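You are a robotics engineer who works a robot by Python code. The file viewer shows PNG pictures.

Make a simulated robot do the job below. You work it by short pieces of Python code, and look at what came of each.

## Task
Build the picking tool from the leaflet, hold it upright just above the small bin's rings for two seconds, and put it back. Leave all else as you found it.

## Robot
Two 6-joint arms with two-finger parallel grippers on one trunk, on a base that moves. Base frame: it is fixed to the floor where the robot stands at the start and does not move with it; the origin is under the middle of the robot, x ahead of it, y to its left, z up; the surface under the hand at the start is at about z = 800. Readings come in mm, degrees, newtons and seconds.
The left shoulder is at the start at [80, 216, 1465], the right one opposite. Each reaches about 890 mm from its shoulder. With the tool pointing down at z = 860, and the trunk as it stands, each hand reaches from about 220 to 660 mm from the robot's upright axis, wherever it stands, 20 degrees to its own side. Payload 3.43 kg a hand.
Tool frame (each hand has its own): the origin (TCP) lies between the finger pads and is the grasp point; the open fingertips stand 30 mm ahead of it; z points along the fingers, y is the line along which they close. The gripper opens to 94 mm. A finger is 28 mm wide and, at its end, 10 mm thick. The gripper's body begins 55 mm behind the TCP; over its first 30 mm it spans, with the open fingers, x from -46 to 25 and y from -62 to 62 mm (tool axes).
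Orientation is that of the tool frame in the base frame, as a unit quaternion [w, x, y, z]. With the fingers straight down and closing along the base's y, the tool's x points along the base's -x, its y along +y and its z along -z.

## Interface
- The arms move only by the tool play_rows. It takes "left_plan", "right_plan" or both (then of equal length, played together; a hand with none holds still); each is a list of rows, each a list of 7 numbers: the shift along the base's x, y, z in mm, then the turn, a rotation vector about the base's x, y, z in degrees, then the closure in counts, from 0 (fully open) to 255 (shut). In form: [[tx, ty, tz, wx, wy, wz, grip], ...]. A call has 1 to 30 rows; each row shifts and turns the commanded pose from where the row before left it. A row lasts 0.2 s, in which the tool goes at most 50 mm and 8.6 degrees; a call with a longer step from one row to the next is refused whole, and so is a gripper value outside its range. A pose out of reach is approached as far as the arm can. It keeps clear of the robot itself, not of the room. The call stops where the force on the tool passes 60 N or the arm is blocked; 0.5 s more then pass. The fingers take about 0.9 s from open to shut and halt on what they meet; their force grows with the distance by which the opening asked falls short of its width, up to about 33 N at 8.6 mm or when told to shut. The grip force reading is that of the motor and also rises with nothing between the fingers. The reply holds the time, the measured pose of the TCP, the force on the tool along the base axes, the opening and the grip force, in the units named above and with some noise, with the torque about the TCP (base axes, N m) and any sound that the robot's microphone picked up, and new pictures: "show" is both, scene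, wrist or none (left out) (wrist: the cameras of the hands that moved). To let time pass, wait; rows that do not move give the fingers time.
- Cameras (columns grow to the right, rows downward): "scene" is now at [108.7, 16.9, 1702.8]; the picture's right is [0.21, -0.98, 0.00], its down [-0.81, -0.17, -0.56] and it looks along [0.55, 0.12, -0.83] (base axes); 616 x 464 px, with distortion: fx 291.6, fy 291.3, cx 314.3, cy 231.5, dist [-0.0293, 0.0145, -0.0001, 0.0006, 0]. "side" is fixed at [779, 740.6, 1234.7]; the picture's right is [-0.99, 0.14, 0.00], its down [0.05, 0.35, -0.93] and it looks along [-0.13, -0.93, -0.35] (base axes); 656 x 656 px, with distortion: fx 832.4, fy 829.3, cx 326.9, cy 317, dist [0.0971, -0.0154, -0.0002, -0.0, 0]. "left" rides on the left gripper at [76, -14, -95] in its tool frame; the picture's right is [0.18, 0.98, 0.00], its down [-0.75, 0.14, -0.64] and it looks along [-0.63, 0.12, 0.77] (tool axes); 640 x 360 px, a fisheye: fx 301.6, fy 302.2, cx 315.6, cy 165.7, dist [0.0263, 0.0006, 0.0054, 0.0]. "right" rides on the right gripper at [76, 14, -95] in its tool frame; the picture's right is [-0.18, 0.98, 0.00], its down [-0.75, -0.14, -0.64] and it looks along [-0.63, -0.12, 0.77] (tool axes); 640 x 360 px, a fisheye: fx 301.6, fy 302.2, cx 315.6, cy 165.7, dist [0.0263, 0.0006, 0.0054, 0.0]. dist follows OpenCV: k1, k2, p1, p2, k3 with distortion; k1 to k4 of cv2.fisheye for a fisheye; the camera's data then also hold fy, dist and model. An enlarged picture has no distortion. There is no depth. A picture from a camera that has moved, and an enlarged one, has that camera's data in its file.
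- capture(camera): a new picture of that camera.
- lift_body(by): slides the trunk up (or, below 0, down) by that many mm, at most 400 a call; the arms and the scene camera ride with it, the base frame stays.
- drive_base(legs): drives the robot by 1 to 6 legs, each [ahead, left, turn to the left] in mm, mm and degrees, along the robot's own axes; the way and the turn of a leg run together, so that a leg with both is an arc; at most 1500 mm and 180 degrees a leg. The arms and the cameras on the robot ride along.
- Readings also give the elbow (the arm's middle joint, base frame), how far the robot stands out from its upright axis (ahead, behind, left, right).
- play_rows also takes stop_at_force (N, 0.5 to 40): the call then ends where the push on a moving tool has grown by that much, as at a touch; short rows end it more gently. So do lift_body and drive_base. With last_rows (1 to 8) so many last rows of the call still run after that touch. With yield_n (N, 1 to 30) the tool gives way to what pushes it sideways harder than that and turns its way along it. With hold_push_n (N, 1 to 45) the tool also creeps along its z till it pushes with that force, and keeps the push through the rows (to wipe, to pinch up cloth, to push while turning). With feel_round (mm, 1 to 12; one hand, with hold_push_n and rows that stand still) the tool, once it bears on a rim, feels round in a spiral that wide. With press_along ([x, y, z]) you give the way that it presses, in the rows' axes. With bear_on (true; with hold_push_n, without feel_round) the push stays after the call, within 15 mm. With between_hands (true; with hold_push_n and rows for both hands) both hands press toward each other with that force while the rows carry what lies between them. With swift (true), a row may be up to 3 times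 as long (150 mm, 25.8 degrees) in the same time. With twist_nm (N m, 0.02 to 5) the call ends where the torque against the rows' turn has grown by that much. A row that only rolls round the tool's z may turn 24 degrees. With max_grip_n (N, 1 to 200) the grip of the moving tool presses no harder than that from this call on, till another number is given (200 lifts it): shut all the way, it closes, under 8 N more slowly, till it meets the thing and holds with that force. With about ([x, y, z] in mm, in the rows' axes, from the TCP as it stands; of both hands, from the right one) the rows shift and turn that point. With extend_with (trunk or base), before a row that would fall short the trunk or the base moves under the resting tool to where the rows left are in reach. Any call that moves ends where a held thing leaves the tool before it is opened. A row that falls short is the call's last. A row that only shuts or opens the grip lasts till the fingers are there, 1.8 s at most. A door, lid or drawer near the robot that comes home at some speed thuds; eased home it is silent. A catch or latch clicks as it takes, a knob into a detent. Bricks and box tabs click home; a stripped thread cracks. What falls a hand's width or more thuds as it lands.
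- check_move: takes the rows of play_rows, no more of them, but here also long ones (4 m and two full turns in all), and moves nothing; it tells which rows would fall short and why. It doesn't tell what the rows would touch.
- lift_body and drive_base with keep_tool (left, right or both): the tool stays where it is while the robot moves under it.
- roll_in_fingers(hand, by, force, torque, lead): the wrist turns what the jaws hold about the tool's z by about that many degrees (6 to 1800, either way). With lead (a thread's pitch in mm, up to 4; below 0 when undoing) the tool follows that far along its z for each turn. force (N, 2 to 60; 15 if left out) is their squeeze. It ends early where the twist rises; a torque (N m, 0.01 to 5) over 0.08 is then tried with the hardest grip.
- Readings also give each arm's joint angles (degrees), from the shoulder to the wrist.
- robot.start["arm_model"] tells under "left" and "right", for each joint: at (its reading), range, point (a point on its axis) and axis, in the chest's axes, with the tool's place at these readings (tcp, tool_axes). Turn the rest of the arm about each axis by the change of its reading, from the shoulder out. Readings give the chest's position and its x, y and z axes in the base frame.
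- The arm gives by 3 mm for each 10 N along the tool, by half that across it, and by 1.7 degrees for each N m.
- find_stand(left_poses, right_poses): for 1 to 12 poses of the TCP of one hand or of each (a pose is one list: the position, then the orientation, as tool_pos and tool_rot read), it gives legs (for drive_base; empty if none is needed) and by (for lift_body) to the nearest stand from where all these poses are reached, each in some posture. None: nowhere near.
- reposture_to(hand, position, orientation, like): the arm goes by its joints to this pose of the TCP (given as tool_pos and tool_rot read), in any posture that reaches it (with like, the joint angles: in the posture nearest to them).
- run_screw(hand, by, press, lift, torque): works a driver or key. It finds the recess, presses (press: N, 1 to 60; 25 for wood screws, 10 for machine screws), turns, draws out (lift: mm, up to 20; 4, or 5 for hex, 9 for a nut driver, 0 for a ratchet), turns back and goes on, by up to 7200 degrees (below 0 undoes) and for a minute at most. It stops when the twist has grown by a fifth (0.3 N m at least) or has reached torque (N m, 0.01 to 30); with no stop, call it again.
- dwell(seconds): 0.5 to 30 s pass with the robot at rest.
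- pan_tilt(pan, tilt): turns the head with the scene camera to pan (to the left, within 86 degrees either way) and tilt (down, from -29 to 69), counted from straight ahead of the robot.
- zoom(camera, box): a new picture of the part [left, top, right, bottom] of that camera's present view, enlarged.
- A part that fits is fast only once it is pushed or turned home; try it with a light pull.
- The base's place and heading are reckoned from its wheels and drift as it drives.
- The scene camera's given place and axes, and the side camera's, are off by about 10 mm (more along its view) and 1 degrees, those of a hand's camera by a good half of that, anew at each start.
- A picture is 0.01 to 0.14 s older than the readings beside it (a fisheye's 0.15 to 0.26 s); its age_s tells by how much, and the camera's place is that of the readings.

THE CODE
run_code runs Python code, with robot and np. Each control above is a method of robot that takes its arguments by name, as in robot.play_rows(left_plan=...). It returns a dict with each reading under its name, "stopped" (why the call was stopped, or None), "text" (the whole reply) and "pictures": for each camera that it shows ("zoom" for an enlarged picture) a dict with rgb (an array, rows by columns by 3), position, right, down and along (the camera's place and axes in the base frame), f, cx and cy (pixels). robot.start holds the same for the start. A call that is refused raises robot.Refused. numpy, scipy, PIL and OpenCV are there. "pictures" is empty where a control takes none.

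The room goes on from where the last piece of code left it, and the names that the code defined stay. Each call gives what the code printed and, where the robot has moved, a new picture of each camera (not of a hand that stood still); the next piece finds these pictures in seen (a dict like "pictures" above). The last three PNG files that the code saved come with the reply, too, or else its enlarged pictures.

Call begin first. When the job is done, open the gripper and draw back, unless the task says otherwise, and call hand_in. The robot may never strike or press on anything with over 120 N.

Request:
begin()

```text
The code runs in /workdir/runs/start0.
time_s: 0.0
left_tool_pos: [556.9, 312.8, 1043.8]
left_tool_rot: [0.0, 0.0, 1.0, 0.0]
left_wrist_force: [0.4, 0.9, 0.2]
left_ft_torque: [0.01, -0.01, 0.0]
left_grip_width: 94.2
left_gripper_force: 0.1
left_joint angles: [11.5, 24.2, 0.0, 90.7, 0.0, -114.9, -11.5]
left_elbow: [259.5, 253.3, 1146.1]
right_tool_pos: [604.8, -167.9, 1036.1]
right_tool_rot: [0.0, 0.0, 1.0, 0.0]
right_wrist_force: [-0.5, 0.5, -0.8]
right_ft_torque: [0.0, 0.02, -0.02]
right_grip_width: 94.0
right_gripper_force: 0.1
right_joint angles: [-5.3, 30.4, 0.0, 79.2, 0.0, -109.6, 5.3]
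right_elbow: [296.7, -193.9, 1170.1]
trunk travel left (down, up): [-796.0, 44.0]
robot x, y, heading: [2.4, 0.9, 0.1]
stands out: [651.0, 332.0, 375.0, 304.0]
chest position: [0.3, -0.4, 1465.6]
chest axes: [[1.0, 0.0, -0.0003], [0.0, 1.0, 0.0], [0.0003, 0.0, 1.0]]
head pan, tilt: [12.2, 55.6]
at 0 s; pictures: scene, right, left, side
```

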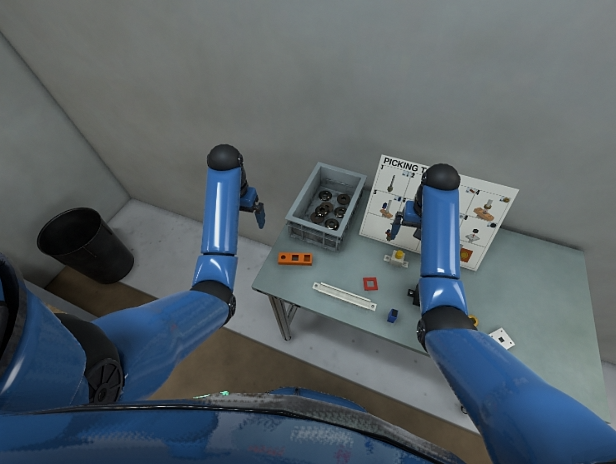

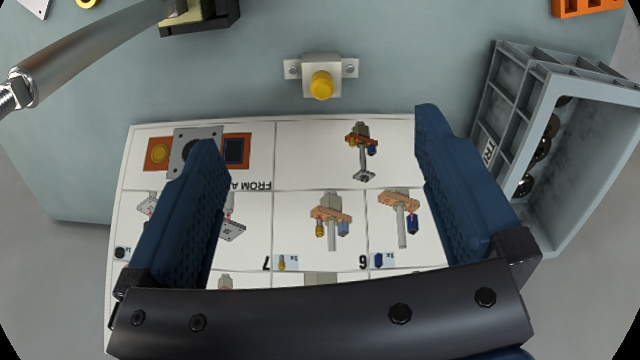

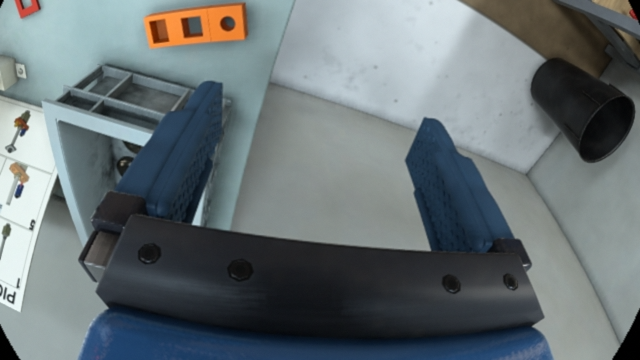

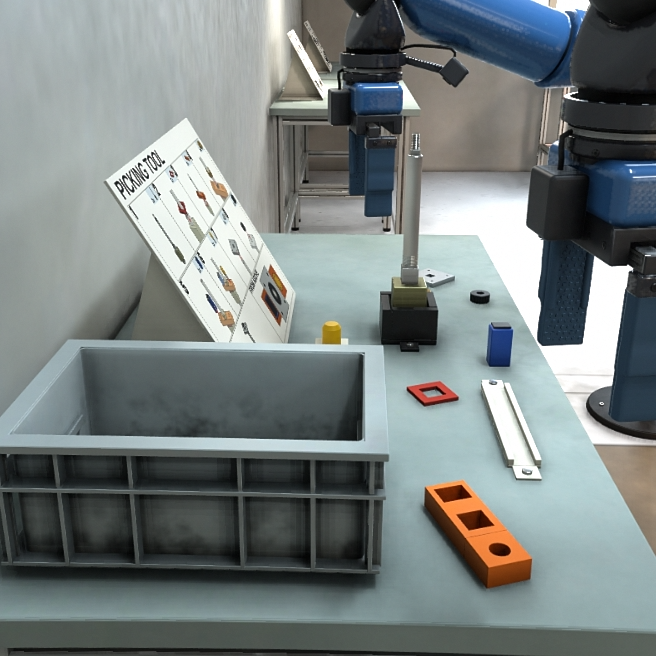

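```python
print(robot.start.keys())
print(robot.start['arm_model'])
r=robot.zoom(camera='scene',box=[350,145,530,280])
r=robot.zoom(camera='scene',box=[250,150,530,360])
r=robot.zoom(camera='side',box=[350,120,560,400])
for k,v in robot.start['pictures'].items():
    print(k,{a:b for a,b in v.items() if a!='rgb'})
```

```text
dict_keys(['stopped', 'text', 'time_s', 'left_tool_pos', 'left_tool_rot', 'left_wrist_force', 'left_ft_torque', 'left_grip_width', 'left_gripper_force', 'left_joint angles', 'left_elbow', 'right_tool_pos', 'right_tool_rot', 'right_wrist_force', 'right_ft_torque', 'right_grip_width', 'right_gripper_force', 'right_joint angles', 'right_elbow', 'trunk travel left (down, up)', 'robot x, y, heading', 'stands out', 'chest position', 'chest axes', 'head pan, tilt', 'pictures', 'arm_model'])
{'left': {'at': [11.52, 24.19, 0.0, 90.73, 0.0, -114.92, -11.52], 'range': [[-107.0, 107.0], [-66.0, 124.0], [0.0, 0.0], [2.0, 147.0], [-164.0, 164.0], [-115.0, 115.0], [-172.0, 172.0]], 'point': [[79.6, 215.6, 102.1], [79.6, 215.6, 0.2], [123.3, 224.5, -98.9], [258.3, 252.0, -315.2], [363.8, 273.5, -305.9], [555.7, 312.6, -214.9], [555.7, 312.6, -284.9]], 'axis': [[-0.0003, 0.0, 1.0], [0.1996, -0.9799, 0.0], [0.0, 0.0, 0.0], [0.1996, -0.9799, 0.0], [-0.8886, -0.1811, -0.4215], [0.1997, -0.9799, 0.0], [-0.0002, -0.0001, 1.0]], 'slides': [False, False, False, False, False, False, False], 'tcp': [555.8, 312.6, -419.9], 'tool_axes': [[-1.0, 0.0, -0.0002], [0.0, 1.0, 0.0001], [0.0002, 0.0001, -1.0]]}, 'right': {'at': [-5.32, 30.38, 0.0, 79.21, 0.0, -109.59, 5.32], 'range': [[-107.0, 107.0], [-66.0, 124.0], [0.0, 0.0], [2.0, 147.0], [-164.0, 164.0], [-115.0, 115.0], [-172.0, 172.0]], 'point': [[79.6, -215.7, 102.1], [79.6, -215.7, 0.2], [134.4, -210.6, -93.6], [294.0, -195.7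, -293.7], [401.6, -185.7, -294.4], [604.2, -166.8, -222.0], [604.2, -166.8, -292.0]], 'axis': [[0.0003, 0.0, -1.0], [0.0928, -0.9957, 0.0], [0.0, 0.0, 0.0], [0.0928, -0.9957, 0.0], [0.9379, 0.0874, 0.3356], [0.0927, -0.9957, 0.0], [0.0003, 0.0, -1.0]], 'slides': [False, False, False, False, False, False, False], 'tcp': [604.2, -166.8, -427.0], 'tool_axes': [[-1.0, 0.0001, -0.0003], [0.0001, 1.0, 0.0], [0.0003, 0.0, -1.0]]}}
scene {'position': array([ 108.7,   16.9, 1702.8]), 'right': array([ 0.2109, -0.9775,  0.    ]), 'down': array([-0.8072, -0.1741, -0.5641]), 'along': array([ 0.5514,  0.119 , -0.8257]), 'f': 291.6, 'cx': 314.3, 'cy': 231.5, 'fy': 291.3, 'dist': array([-0.0293,  0.0145, -0.0001,  0.0006,  0.    ]), 'model': 'radial', 'age_s': 0.02}
right {'position': array([ 529.4, -153.9, 1132.9]), 'right': array([ 1.841e-01,  9.829e-01, -9.000e-04]), 'down': array([ 0.7538, -0.1405,  0.6419]), 'along': array([ 0.6308, -0.1189, -0.7668]), 'f': 301.6, 'cx': 315.6, 'cy': 165.7, 'fy': 302.2, 'dist': array([0.0263, 0.0006, 0.0054, 0.    ]), 'model': 'fisheye', 'age_s': 0.207}
left {'position': array([ 479.9,  298.4, 1138.8]), 'right': array([-1.844e-01,  9.828e-01,  8.000e-04]), 'down': array([0.7533, 0.1409, 0.6424]), 'along': array([ 0.6313,  0.119 , -0.7663]), 'f': 301.6, 'cx': 315.6, 'cy': 165.7, 'fy': 302.2, 'dist': array([0.0263, 0.0006, 0.0054, 0.    ]), 'model': 'fisheye', 'age_s': 0.25}
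side {'position': array([ 779. ,  740.6, 1234.7]), 'right': array([-0.9897,  0.1431,  0.    ]), 'down': array([ 0.0508,  0.3512, -0.9349]), 'along': array([-0.1338, -0.9253, -0.3549]), 'f': 832.4, 'cx': 326.9, 'cy': 317.0, 'fy': 829.3, 'dist': array([ 0.0971, -0.0154, -0.0002, -0.    ,  0.    ]), 'model': 'radial', 'age_s': 0.115}
at 0 s; pictures: 002_zoom.png, 003_zoom.png, 004_zoom.png
```

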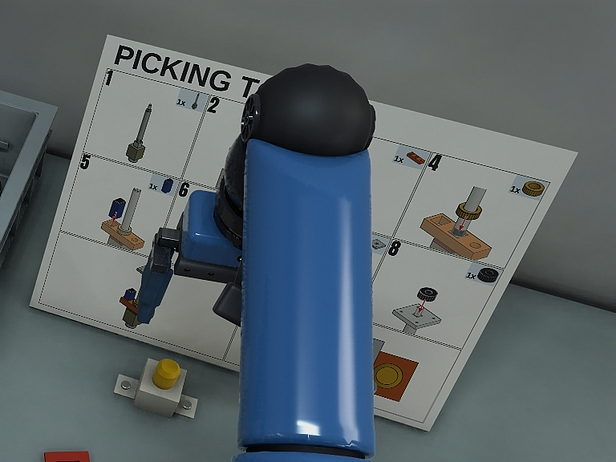

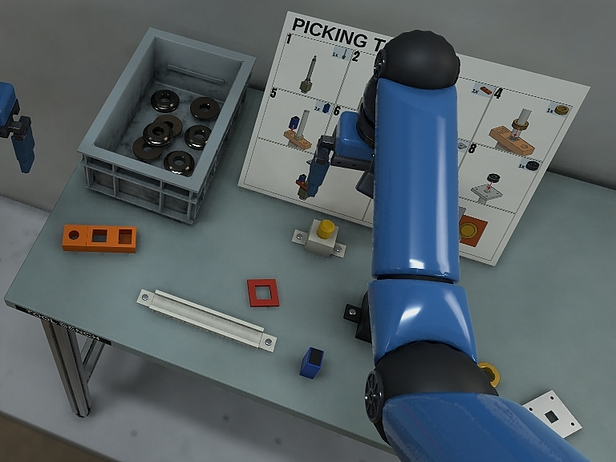

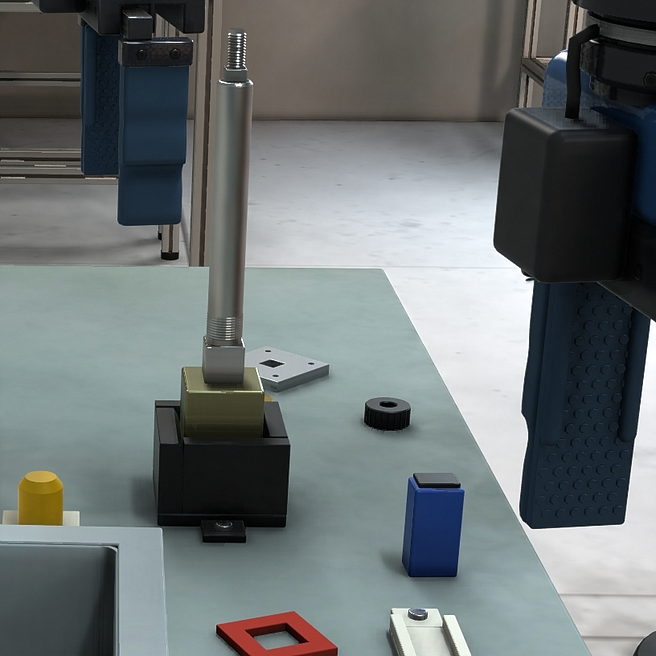

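```python
import cv2, numpy as np
from PIL import Image
from scipy.spatial.transform import Rotation as Rot
np.set_printoptions(precision=2,suppress=True,linewidth=160)
def ray(p,u,v):
    f=p['f'];fy=p.get('fy',f)
    K=np.array([[f,0,p['cx']],[0,fy,p['cy']],[0,0,1.]])
    pt=np.array([[[u,v]]],float)
    d=p.get('dist',None)
    if d is None or not np.any(d):
        if p.get('model')=='fisheye':
            xy=cv2.fisheye.undistortPoints(pt,K,np.zeros(4))[0,0]
        else:
            xy=np.array([(u-p['cx'])/f,(v-p['cy'])/fy])
    elif p.get('model')=='fisheye':
        xy=cv2.fisheye.undistortPoints(pt,K,np.array(d,float))[0,0]
    else:
        xy=cv2.undistortPoints(pt,K,np.array(d,float))[0,0]
    r=xy[0]*np.array(p['right'])+xy[1]*np.array(p['down'])+np.array(p['along'])
    return np.array(p['position'],float),r/np.linalg.norm(r)
def onz(p,u,v,z):
    o,d=ray(p,u,v); return o+d*(z-o[2])/d[2]
def tri(*obs):
    A=np.zeros((3,3));b=np.zeros(3);rs=[]
    for p,u,v in obs:
        o,d=ray(p,u,v);M=np.eye(3)-np.outer(d,d);A+=M;b+=M@o;rs.append((o,M))
    x=np.linalg.solve(A,b)
    return x,np.array([np.linalg.norm(M@(x-o)) for o,M in rs])
def proj(p,X):
    X=np.atleast_2d(np.array(X,float))-np.array(p['position'])
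    c=np.stack([X@p['right'],X@p['down'],X@p['along']],1)
    f=p['f'];fy=p.get('fy',f)
    K=np.array([[f,0,p['cx']],[0,fy,p['cy']],[0,0,1.]])
    d=p.get('dist',None)
    if p.get('model')=='fisheye':
        return cv2.fisheye.projectPoints(c[:,None,:],np.zeros(3),np.zeros(3),K,np.array(d,float))[0][:,0]
    if d is None: d=np.zeros(5)
    return cv2.projectPoints(c,np.zeros(3),np.zeros(3),K,np.array(d,float))[0][:,0]
S0=robot.start['pictures']
print({a:b for a,b in r['pictures']['zoom'].items() if a!='rgb'})
print(tri((S0['side'],416,135),(S0['right'],2,100)))
print('orange',tri((S0['side'],500,549),(S0['scene'],283,257.5),(S0['left'],227,23)))
print('red',tri((S0['side'],433,392),(S0['scene'],370,283.5)))
print('yellow',tri((S0['side'],332,322),(S0['scene'],399,253.5),(S0['right'],322,90)))
print(onz(S0['side'],409,345,800))
print(robot.check_move(right_plan=[[0,0,60,0,0,0,0],[0,-350,0,0,0,0,0]])['text'])
```

```text
{'position': array([ 779. ,  740.6, 1234.7]), 'right': array([-0.99,  0.14,  0.  ]), 'down': array([ 0.05,  0.35, -0.93]), 'along': array([-0.13, -0.93, -0.35]), 'f': 1951.5, 'cx': 29.9, 'cy': 460.9, 'age_s': 0.115}
(array([ 532.7 , -232.31, 1086.19]), array([0.49, 0.49]))
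orange (array([564.3 , 221.91, 833.24]), array([4.63, 2.95, 1.85]))
red (array([537.35, -78.92, 821.46]), array([3.12, 3.12]))
yellow (array([ 642.13, -162.63,  878.93]), array([ 2.51, 12.32, 10.66]))
[ 520.72 -271.08  800.  ]
right hand would fall short: row 1, 2 (row 1: joint 5 at its end (1 is at the shoulder); short by 22.0 mm and 0.0 degrees; another posture of the arm reaches the last pose; with extend_with the robot looks for a place from which the rows are in reach)
at 0 s; pictures: scene, side
```

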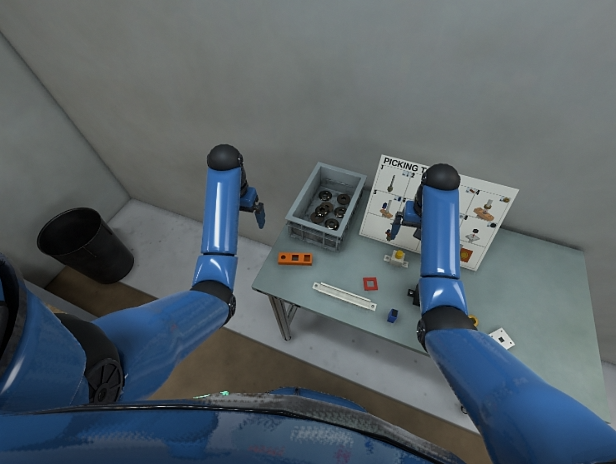

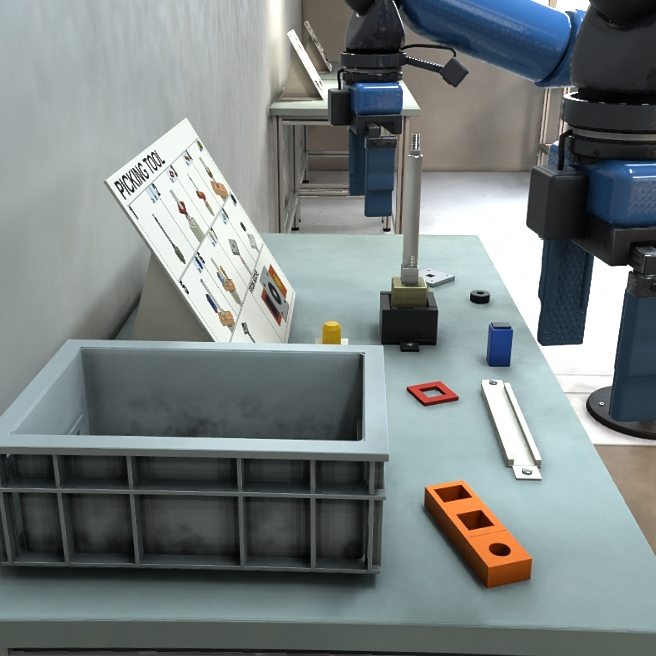

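```python
print(robot.check_move(right_plan=[[0,200,0,0,0,0,0]])['text'])
r=robot.play_rows(right_plan=[[0,25,0,0,0,0,0]]*8)
print(r['text'])
```

```text
every row is in reach
time_s: 2.2
left_tool_pos: [557.2, 312.6, 1043.5]
left_tool_rot: [0.0, 0.0, 1.0, 0.0]
left_wrist_force: [-0.1, 0.9, -0.6]
left_ft_torque: [-0.05, 0.01, -0.01]
left_grip_width: 94.2
left_gripper_force: 0.1
left_joint angles: [11.5, 24.2, 0.0, 90.6, 0.0, -114.8, -11.5]
left_elbow: [259.5, 253.3, 1146.1]
right_tool_pos: [603.6, 35.2, 1036.8]
right_tool_rot: [0.0, 0.0, 1.0, 0.0]
right_wrist_force: [-0.5, -0.3, 0.6]
right_ft_torque: [0.03, -0.01, 0.02]
right_grip_width: 94.0
right_gripper_force: 0.0
right_joint angles: [-25.6, 40.3, 0.0, 61.8, 0.0, -102.1, 25.6]
right_elbow: [317.8, -103.9, 1209.7]
right joints allow a turn about the tool's z of: [140.0, -190.0]
trunk travel left (down, up): [-796.0, 44.0]
robot x, y, heading: [2.4, 0.9, 0.1]
stands out: [655.0, 332.0, 375.0, 309.0]
chest position: [0.3, -0.6, 1465.6]
chest axes: [[1.0, 0.0, -0.0003], [0.0, 1.0, 0.0002], [0.0003, -0.0002, 1.0]]
head pan, tilt: [12.2, 55.6]
at 2 s; pictures: scene, right, side
```

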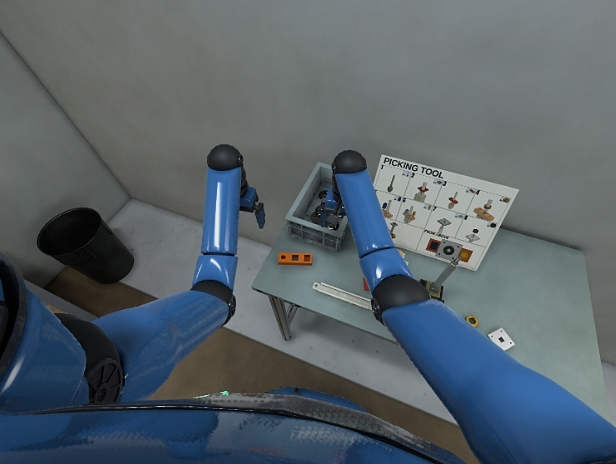

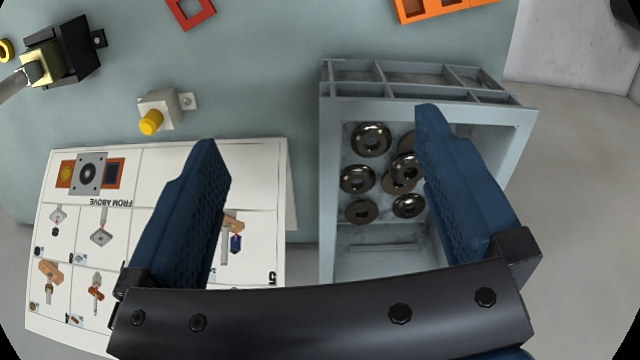

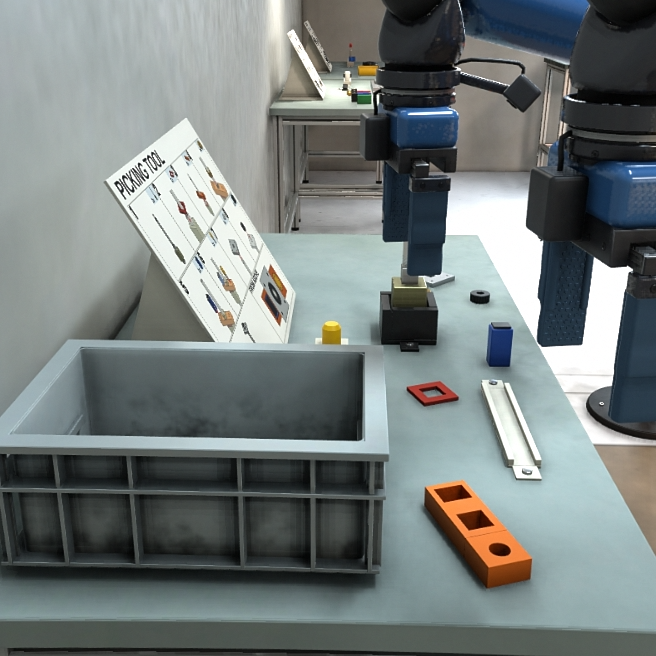

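```python
S1=dict(seen)
r=robot.zoom(camera='scene',box=[365,155,455,222])
r=robot.zoom(camera='scene',box=[435,165,525,232])
r=robot.zoom(camera='scene',box=[410,205,500,272])
```

```text
at 2 s; pictures: 010_zoom.png, 011_zoom.png, 012_zoom.png
```

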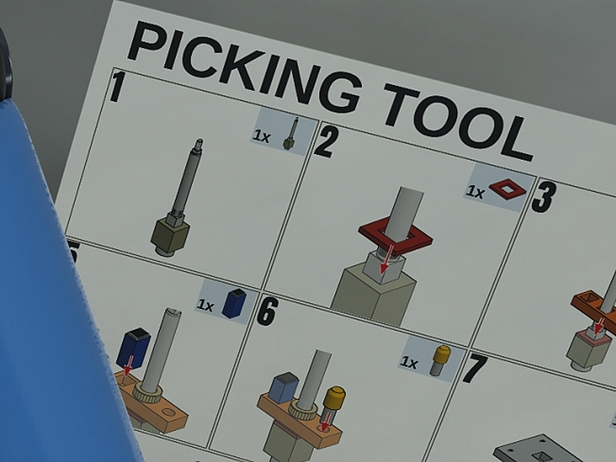

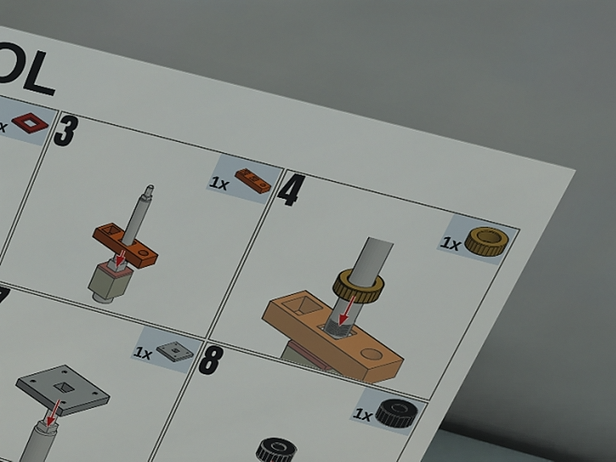

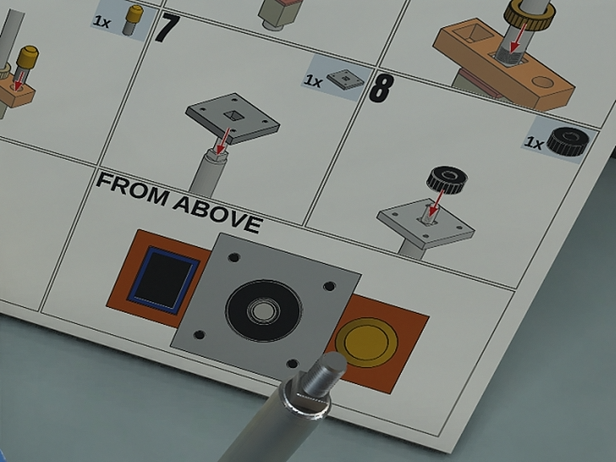

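```python
r=robot.zoom(camera='scene',box=[410,260,530,360])
r=robot.zoom(camera='right',box=[0,0,210,140])
r=robot.zoom(camera='side',box=[400,460,560,620])
```

```text
at 2 s; pictures: 013_zoom.png, 014_zoom.png, 015_zoom.png
```

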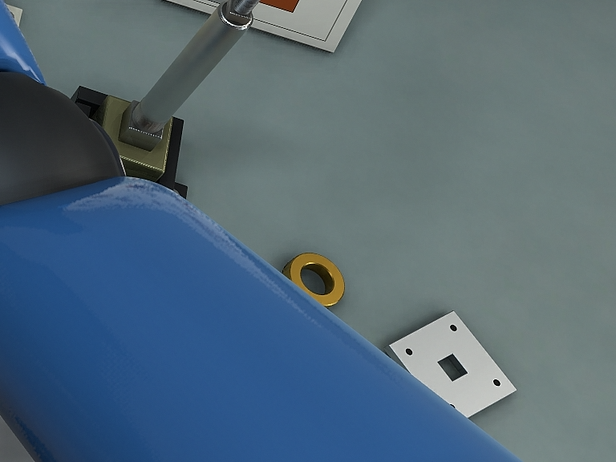

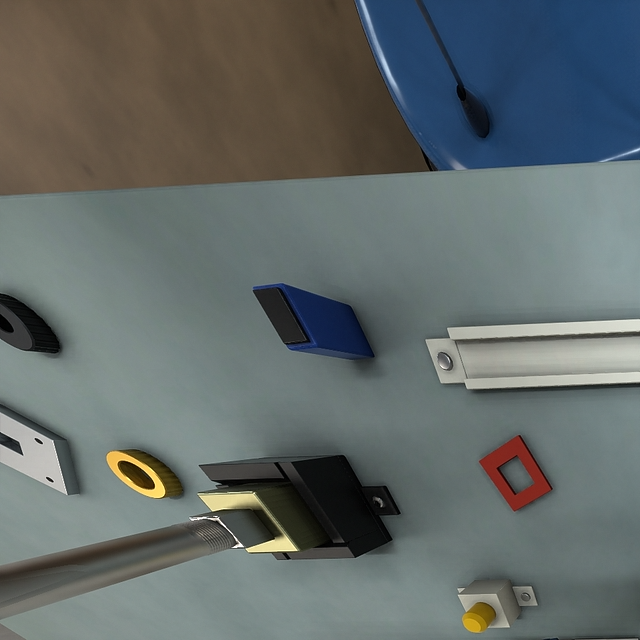

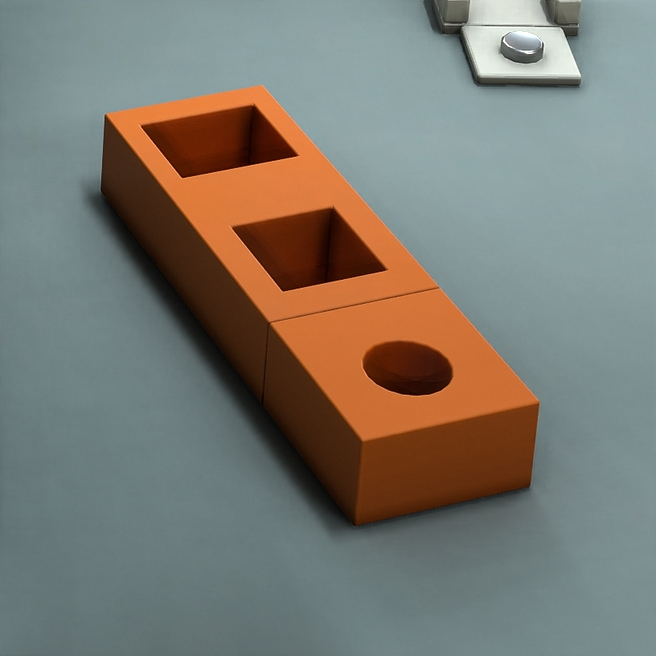

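```python
from scipy.optimize import least_squares
AM=robot.start['arm_model']
def state():
    return robot.dwell(seconds=0.5)
def q2R(q): return Rot.from_quat([q[1],q[2],q[3],q[0]]).as_matrix()
def R2q(R):
    q=Rot.from_matrix(R).as_quat(); return [float(q[3]),float(q[0]),float(q[1]),float(q[2])]
def Rpt(psi,th):
    p,t=np.radians([psi,th])
    z=np.array([np.sin(t)*np.cos(p),np.sin(t)*np.sin(p),-np.cos(t)]);x=np.array([np.cos(t)*np.cos(p),np.cos(t)*np.sin(p),np.sin(t)])
    return np.stack([x,np.cross(z,x),z],1)
def rodr(a,t):
    K=np.array([[0,-a[2],a[1]],[a[2],0,-a[0]],[-a[1],a[0],0]])
    return np.eye(3)+np.sin(t)*K+(1-np.cos(t))*K@K
def fk(h,q,chest=None,pts=False):
    m=AM[h];R=np.eye(3);t=np.zeros(3);P=[]
    for i in range(7):
        a=np.array(m['axis'][i]);p=np.array(m['point'][i])
        P.append(R@p+t)
        if np.linalg.norm(a)<.5: continue
        Ri=rodr(a/np.linalg.norm(a),np.radians(q[i]-m['at'][i]))
        t=R@(p-Ri@p)+t;R=R@Ri
    pos=R@np.array(m['tcp'])+t;Rt=R@np.array(m['tool_axes']).T
    if chest is None: chest=CH
    c,C=chest
    if pts: return np.array([C@x+c for x in P+[pos]])
    return C@pos+c,C@Rt
def getchest(r): return (np.array(r['chest position']),np.array(r['chest axes']).T)
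CH=getchest(robot.start)
def ik(h,pos,R,chest=None):
    """all analytic-ish solutions with margins"""
    m=AM[h];rg=np.array(m['range']);out=[]
    if chest is None: chest=CH
    w=np.array(pos)-R[:,2]*205.0
    def fw(x): return fk(h,[x[0],x[1],0,x[2],0,0,0],chest,True)[5]-w
    s=least_squares(fw,[0,30,80])
    if np.linalg.norm(s.fun)>1: return []
    x=s.x
    _,R0=fk(h,[x[0],x[1],0,x[2],0,0,0],chest)
    for q5,q6 in [(0,-60),(0,60),(120,60),(-120,60),(120,-60),(-120,-60)]:
        def fr(y): return Rot.from_matrix(fk(h,[x[0],x[1],0,x[2],*y],chest)[1]@R.T).as_rotvec()
        s2=least_squares(fr,[q5,q6,0])
        if np.linalg.norm(s2.fun)>1e-3: continue
        y=(s2.x+180)%360-180
        q=np.array([x[0],x[1],0,x[2],*y])
        if any(np.abs(q-o[0]).max()<1 for o in out): continue
        mg=np.delete(np.minimum(q-rg[:,0],rg[:,1]-q),2).min()
        out.append((q,mg))
        if len(out)==2: break
    return sorted(out,key=lambda o:-o[1])
rr=state()
print(fk('right',rr['right_joint angles'],getchest(rr)),rr['right_tool_pos'])
for h in ['right','left']:
  for psi in [-135,-90,-60,-30,0,30,60,90,135]:
    for z in [920,1120]:
        s=ik(h,[520,-232,z],Rpt(psi,55))
        print(h,psi,z,[(np.round(q).astype(int).tolist(),round(m)) for q,m in s])
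```

```text
(array([ 603.74,   34.1 , 1038.2 ]), array([[-1.,  0.,  0.],
       [ 0.,  1., -0.],
       [-0., -0., -1.]])) [603.2, 35.1, 1036.4]
right -135 920 []
right -135 1120 [([-10, 38, 0, 66, -49, -142, -64], -27), ([-10, 38, 0, 66, 131, 142, 116], -27)]
right -90 920 [([-19, 21, 0, 57, -51, -98, -69], 17), ([-19, 21, 0, 57, 129, 98, 111], 17)]
right -90 1120 [([-19, 20, 0, 94, -62, -119, -101], -4), ([-19, 20, 0, 94, 118, 119, 79], -4)]
right -60 920 [([-20, 5, 0, 79, -55, -78, -91], 37), ([-20, 5, 0, 79, 125, 78, 89], 37)]
right -60 1120 [([-20, 8, 0, 112, -55, -99, -120], 16), ([-20, 8, 0, 112, 125, 99, 60], 16)]
right -30 920 [([-13, -8, 0, 93, -47, -50, -117], 54), ([-13, -8, 0, 93, 133, 50, 63], 31)]
right -30 1120 [([-13, -4, 0, 126, -35, -78, -144], 21), ([-13, -4, 0, 126, 145, 78, 36], 19)]
right 0 920 [([3, -12, 0, 97, 6, -30, 173], -1), ([3, -12, 0, 97, -174, 30, -7], -10)]
right 0 1120 [([3, -8, 0, 130, 3, -67, 177], -5), ([3, -8, 0, 130, -177, 67, -3], -13)]
right 30 920 [([19, -6, 0, 91, 50, -54, 112], 56), ([19, -6, 0, 91, -130, 54, -68], 34)]
right 30 1120 [([19, -2, 0, 124, 39, -81, 140], 23), ([19, -2, 0, 124, -141, 81, -40], 23)]
right 60 920 [([24, 7, 0, 77, 55, -82, 88], 33), ([24, 7, 0, 77, -125, 82, -92], 33)]
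right 60 1120 [([24, 9, 0, 110, 57, -102, 117], 13), ([24, 9, 0, 110, -123, 102, -63], 13)]
right 90 920 [([23, 23, 0, 53, 50, -100, 66], 15), ([23, 23, 0, 53, -130, 100, -114], 15)]
right 90 1120 [([23, 22, 0, 91, 62, -121, 98], -6), ([23, 22, 0, 91, -118, 121, -82], -6)]
right 135 920 []
right 135 1120 [([14, 39, 0, 63, 46, -143, 59], -28), ([14, 39, 0, 63, -134, 143, -121], -28)]
left -135 920 []
left -135 1120 []
left -90 920 [([-32, 36, 0, 32, 62, -51, 88], 30), ([-32, 36, 0, 32, -118, 51, -92], 30)]
left -90 1120 [([-32, 29, 0, 80, 45, -77, 125], 38), ([-32, 29, 0, 80, -135, 77, -55], 29)]
left -60 920 [([-40, 21, 0, 57, 35, -29, 137], 35), ([-40, 21, 0, 57, -145, 29, -43], 19)]
left -60 1120 [([-40, 21, 0, 94, 18, -62, 160], 12), ([-40, 21, 0, 94, -162, 62, -20], 2)]
left -30 920 [([-51, 21, 0, 57, -36, -30, -135], 37), ([-51, 21, 0, 57, 144, 30, 45], 20)]
left -30 1120 [([-51, 21, 0, 94, -19, -63, -158], 14), ([-51, 21, 0, 94, 161, 63, 22], 3)]
left 0 920 [([-59, 37, 0, 30, -63, -52, -86], 28), ([-59, 37, 0, 30, 117, 52, 94], 28)]
left 0 1120 [([-59, 30, 0, 79, -46, -78, -124], 37), ([-59, 30, 0, 79, 134, 78, 56], 30)]
left 30 920 []
left 30 1120 [([-61, 46, 0, 49, 125, 94, 86], 21), ([-61, 46, 0, 49, -55, -94, -94], 21)]
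left 60 920 []
left 60 1120 []
left 90 920 []
left 90 1120 []
left 135 920 []
left 135 1120 []
at 3 s; pictures: scene, side
```

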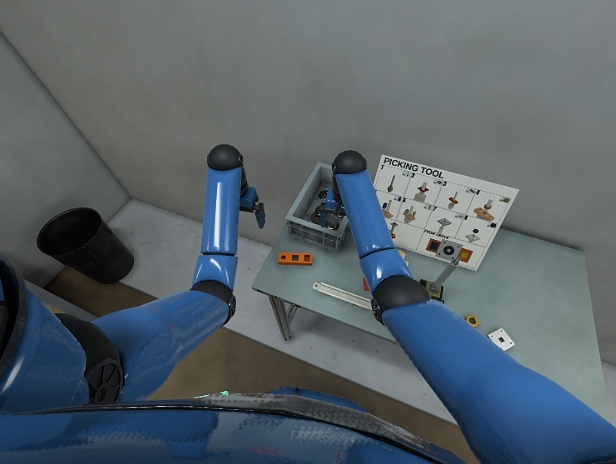

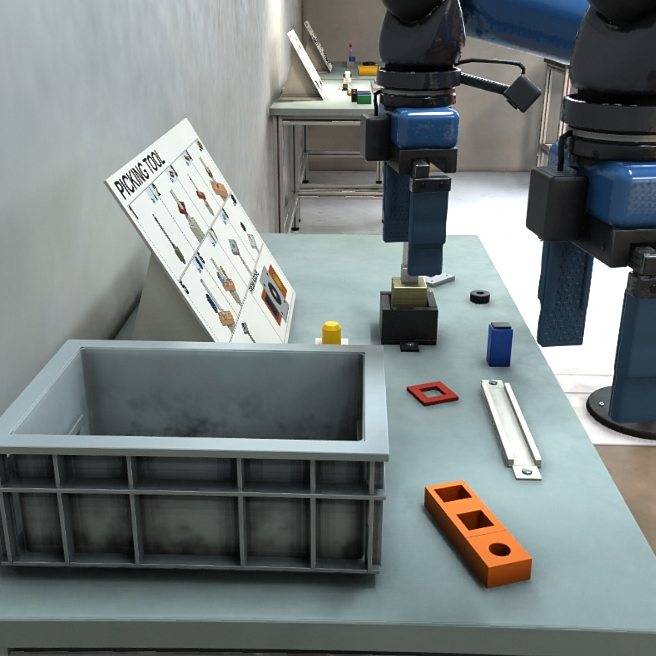

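```python
print(rr['right_tool_rot'],rr['right_tool_pos'],rr['right_wrist_force'],rr['right_ft_torque'])
LAST=rr
GR={'left':0,'right':0}
def upd(r):
    global LAST,CH
    if 'right_tool_pos' in r and 'left_tool_pos' in r:
        LAST=r
    else:
        LAST={**LAST,**r}
    if 'chest position' in r: CH=getchest(r)
    return r
def pose(h,r=None):
    r=r or LAST
    return np.array(r[h+'_tool_pos'],float),q2R(r[h+'_tool_rot'])
def psith(R):
    z=R[:,2];x=R[:,0];y=R[:,1]
    psi=np.degrees(np.arctan2(y[0],-y[1]))
    u=np.array([np.cos(np.radians(psi)),np.sin(np.radians(psi)),0])
    return np.array([psi,np.degrees(np.arctan2(z@u,-z[2])),np.degrees(np.arcsin(y[2]))])
def brief(r,h):
    p,R=pose(h,r)
    print(f"t={r['time_s']} {h} pos",p,'psi,th,roll',psith(R),'F',r[h+'_wrist_force'],'T',r[h+'_ft_torque'],'w',r[h+'_grip_width'],'gf',r[h+'_gripper_force'],'q',r[h+'_joint angles'],'stop:',r['stopped'])
    for l in r['text'].split('\n'):
        if not any(l.startswith(k) for k in ['time_s','left_','right_','trunk travel','robot x','stands out','chest ','head pan','right joints allow','left joints allow']): print('   >',l)
def rows_to(h,pos,R,grip=None,step=30,astep=6,start=None):
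    p0,R0=start or pose(h)
    if grip is None: grip=GR[h]
    d=np.array(pos,float)-p0;w=np.degrees(Rot.from_matrix(R@R0.T).as_rotvec())
    n=int(max(1,np.ceil(np.linalg.norm(d)/step),np.ceil(np.linalg.norm(w)/astep)))
    return [[*map(float,d/n),*map(float,w/n),grip]]*n
def play(h,rows,quiet=False,**kw):
    for i in range(0,len(rows),30):
        r=upd(robot.play_rows(**{h+'_plan':rows[i:i+30]},show=kw.get('show','none'),**{k:v for k,v in kw.items() if k!='show'}))
        GR[h]=rows[i:i+30][-1][6]
        if r['stopped']: break
    if not quiet or r['stopped']: brief(r,h)
    return r
def boxpts(x0,x1,y0,y1,z0,z1,s=8):
    g=[np.linspace(a,b,max(2,int((b-a)/s)+1)) for a,b in((x0,x1),(y0,y1),(z0,z1))]
    return np.stack(np.meshgrid(*g,indexing='ij'),-1).reshape(-1,3)
def handpts(h,w=94):
    cy=14 if h=='right' else -14
    P={'fing':np.vstack([boxpts(-14,14,w/2,w/2+11,-5,30,5),boxpts(-14,14,-w/2-11,-w/2,-5,30,5),boxpts(-14,14,w/2,w/2+16,-55,-5,6),boxpts(-14,14,-w/2-16,-w/2,-55,-5,6)]),
       'body':boxpts(-46,25,-62,62,-85,-55),
       'back':np.vstack([boxpts(-50,40,-45,45,-150,-85,10),boxpts(-45,45,-45,45,-250,-150,12)]),
       'cam':np.vstack([boxpts(68,100,cy-18,cy+22,-125,-88,6),boxpts(30,80,cy-15,cy+15,-135,-115,6)])}
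    return P
TZ=815.
def sd_box(P,lo,hi):
    lo=np.array(lo);hi=np.array(hi);q=np.abs(P-(lo+hi)/2)-(hi-lo)/2
    return np.linalg.norm(np.maximum(q,0),axis=1)+np.minimum(q.max(1),0)
def sd_cyl(P,c,r,z0,z1):
    q=np.stack([np.linalg.norm(P[:,:2]-c,axis=1)-r,np.abs(P[:,2]-(z0+z1)/2)-(z1-z0)/2],1)
    return np.linalg.norm(np.maximum(q,0),axis=1)+np.minimum(q.max(1),0)
OBS={'table':lambda P:sd_box(P,[400,-750,700],[900,300,TZ]),
     'shaft':lambda P:sd_cyl(P,np.array([530,-232]),14,TZ,1092),
     'stand':lambda P:sd_box(P,[490,-272,TZ],[570,-190,900]),
     'bin':lambda P:sd_box(P,[630,40,TZ],[890,250,940]),
     'leaflet':lambda P:np.maximum(sd_box(P,[670,-420,TZ],[900,10,1080]),((P[:,2]-TZ)-(P[:,0]-670)*1.6)/1.89)}
def clear(h,pos,R,w=94,q=None):
    out={}
    HP=handpts(h,w)
    W={k:v@R.T+pos for k,v in HP.items()}
    if q is not None:
        J=fk(h,q,None,True);W['arm']=np.linspace(J[3],J[5],20)
    for k,P in W.items():
        for o,f in OBS.items():
            out[(k,o)]=float(f(P).min())-(60 if k=='arm' else 0)
    return out
def iknear(h,pos,R,q0):
    def f(x):
        p,Rr=fk(h,[x[0],x[1],0,*x[2:]])
        return np.r_[p-pos,200*Rot.from_matrix(Rr@R.T).as_rotvec()]
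    s=least_squares(f,np.delete(q0,2))
    q=np.insert(s.x,2,0);rg=np.array(AM[h]['range'])
    return q,np.delete(np.minimum(q-rg[:,0],rg[:,1]-q),2).min(),np.linalg.norm(s.fun)
def simrows(h,rows,w=94,skip=(),verbose=True):
    p,R=pose(h);q=np.array(LAST[h+'_joint angles'],float);best={};mm=999;me=0;dq=0
    for rw in rows:
        p=p+rw[:3];R=Rot.from_rotvec(np.radians(rw[3:6])).as_matrix()@R
        q1,m,e=iknear(h,p,R,q);dq=max(dq,np.abs(q1-q).max());q=q1;mm=min(mm,m);me=max(me,e)
        for k,v in clear(h,p,R,w,q).items():
            if k[1] not in skip and k not in skip: best[k]=min(best.get(k,999),v)
    b=sorted(best.items(),key=lambda kv:kv[1])[:4]
    if verbose: print('  sim: margin %.0f err %.1f maxdq %.0f endq'%(mm,me,dq),np.round(q).astype(int),[(k,round(v)) for k,v in b])
    return mm,me,b[0][1]
def path(h,wps,step=30,astep=6,grip=None):
    st=pose(h);rows=[]
    for p,R in wps:
        rows+=rows_to(h,p,R,grip,step,astep,st);st=(np.array(p,float),R)
    return rows
def go(h,wps,minclr=15,w=None,skip=(),step=30,astep=6,grip=None,**kw):
    rows=path(h,wps,step,astep,grip)
    if w is None: w=LAST[h+'_grip_width']
    mm,me,c=simrows(h,rows,w,skip)
    if mm<1 or me>2 or c<minclr:
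        print('NOT MOVED');return None
    return play(h,rows,**kw)
rows=path('right',[([560,0,1040],Rpt(90,0)),([500,-20,1040],Rpt(60,40))])
simrows('right',rows)
```

```text
[0.0, 0.0, 1.0, 0.0] [603.2, 35.1, 1036.4] [-1.1, 0.1, -0.6] [-0.01, -0.01, 0.03]
  sim: margin 5 err 0.0 maxdq 6 endq [-13   3   0 110  28 -84 137] [(('fing', 'bin'), 67), (('back', 'shaft'), 85), (('body', 'shaft'), 91), (('arm', 'shaft'), 102)]
at 3 s; pictures: none, as the robot has not moved
```

```python
r=go('right',[([560,0,1040],Rpt(90,0)),([500,-20,1040],Rpt(60,40))])
print(r['right_tool_rot'])
```

```text
sim: margin 5 err 0.0 maxdq 6 endq [-13   3   0 110  28 -84 137] [(('fing', 'bin'), 67), (('back', 'shaft'), 85), (('body', 'shaft'), 91), (('arm', 'shaft'), 102)]
t=7.9 right pos [ 498.9  -21.3 1039.6] psi,th,roll [60.04 40.1   0.07] F [0.8, -0.1, -0.3] T [0.02, 0.0, -0.01] w 94.0 gf 0.1 q [-12.8, 3.1, 0.0, 110.3, 28.3, -84.4, 137.3] stop: None
[-0.171, 0.813, 0.47, 0.297]
at 8 s; pictures: scene, right, side
```

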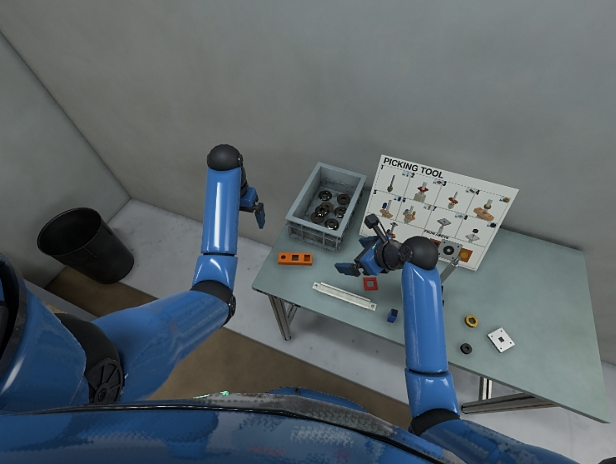

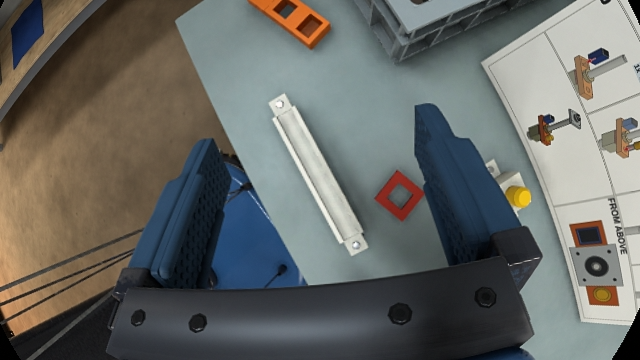

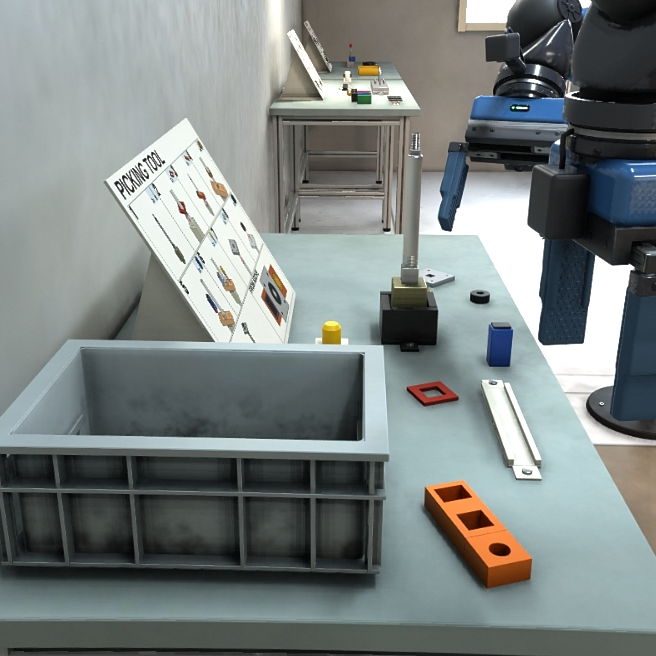

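```python
S2=dict(seen)
r=robot.zoom(camera='right',box=[510,85,600,165])
r=robot.zoom(camera='right',box=[365,160,435,230]); print({a:b for a,b in r['pictures']['zoom'].items() if a!='rgb'})
r=robot.zoom(camera='scene',box=[270,155,390,255])
print({a:b for a,b in S2['right'].items() if a!='rgb'})
```

```text
{'position': array([ 510.7,  -31.3, 1161.6]), 'right': array([ 0.78, -0.61, -0.12]), 'down': array([-0.62, -0.79,  0.01]), 'along': array([-0.1 ,  0.07, -0.99]), 'f': 2387.5, 'cx': -381.5, 'cy': 72.4, 'age_s': 0.204}
{'position': array([ 510.7,  -31.3, 1161.6]), 'right': array([ 0.78, -0.61, -0.12]), 'down': array([-0.62, -0.79,  0.01]), 'along': array([-0.1 ,  0.07, -0.99]), 'f': 301.6, 'cx': 315.6, 'cy': 165.7, 'fy': 302.2, 'dist': array([0.03, 0.  , 0.01, 0.  ]), 'model': 'fisheye', 'age_s': 0.204}
at 8 s; pictures: 020_zoom.png, 021_zoom.png, 022_zoom.png
```

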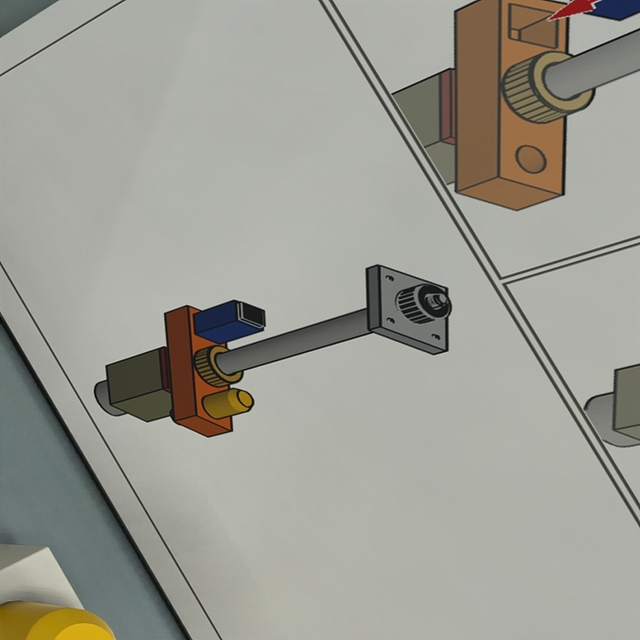

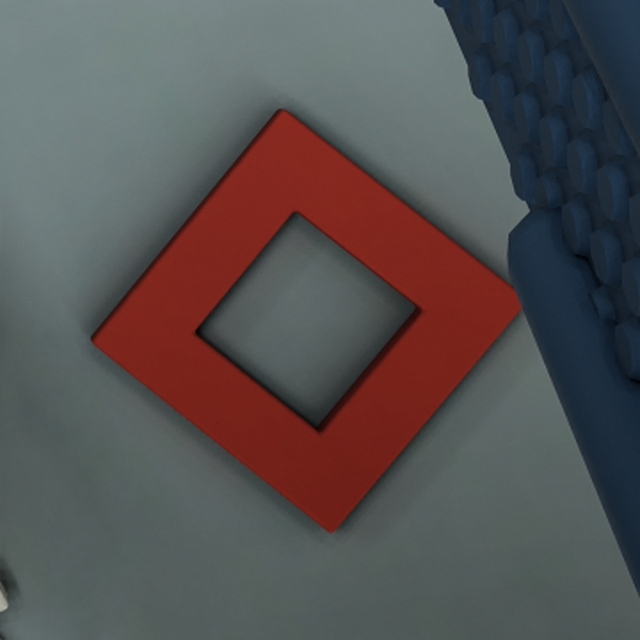

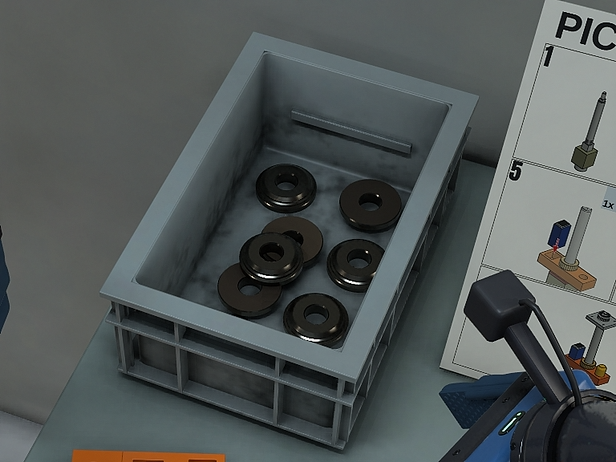

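```python
TLc=tri((S2['side'],104,178),(S2['scene'],382,154));TRc=tri((S2['side'],187,118),(S2['scene'],519,189))
BRc=tri((S2['side'],296,291),(S2['scene'],476,271),(S2['right'],582,321));BLc=tri((S2['scene'],359,235),(S2['right'],482,64),(S1['right'],286,137),(S0['right'],441,113)[:3]) 
BLc=tri((S2['right'],482,64),(S1['right'],286,137))
print(TLc,TRc,BRc,BLc,sep='\n')
print(tri((S2['right'],582,321),(S1['right'],50,150),(S0['right'],130,125)))
print('washer',tri((S2['right'],399,195),(S1['right'],190,6)))
def zoomat(cam,X,half,pic=None):
    pic=pic or robot.capture(camera=cam)['pictures'][cam]
    u,v=proj(pic,X)[0];H,W=pic['rgb'].shape[:2]
    box=[int(max(0,u-half)),int(max(0,v-half)),int(min(W,u+half)),int(min(H,v+half))]
    if box[2]-box[0]<15 or box[3]-box[1]<15: return None
    return robot.zoom(camera=cam,box=box)['pictures']['zoom']
CAL=[]
def calshot(h='right'):
    r=upd(robot.dwell(seconds=0.6))
    pic=robot.capture(camera=h)['pictures'][h]
    zs=[]
    for X in LPTS:
        if (np.array(X)-pic['position'])@pic['along']<40: continue
        try: z=zoomat(h,X,60,pic)
        except Exception as e: z=None;print(e)
        if z is not None: zs.append(z)
    CAL.append(dict(h=h,r=r,pic=pic,zs=zs))
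a,b,c=BLc[0],BRc[0],TLc[0]
LPTS=[a+(b-a)*s+(c-a)*t for s,t in[(.2,.25),(.7,.2),(.2,.7),(.6,.55)]]
print(np.array(LPTS))
calshot()
print(len(CAL[0]['zs']))
```

```text
(array([ 868.72,  -41.36, 1078.86]), array([3.8, 3.8]))
(array([ 799.28, -444.88, 1080.71]), array([2.58, 2.58]))
(array([ 650.94, -423.12,  829.32]), array([6.63, 3.27, 5.5 ]))
(array([742.79, -36.21, 787.65]), array([7.44, 7.44]))
(array([ 663.07, -440.1 ,  816.36]), array([11.86,  5.32,  6.84]))
washer (array([541.9 , -97.59, 796.74]), array([7.91, 7.91]))
[[ 755.9  -114.88  868.79]
 [ 703.68 -308.08  875.06]
 [ 812.57 -117.2   999.83]
 [ 756.94 -271.19  972.82]]
3
at 9 s; pictures: scene, side, 025_zoom.png, 026_zoom.png, 027_zoom.png
```

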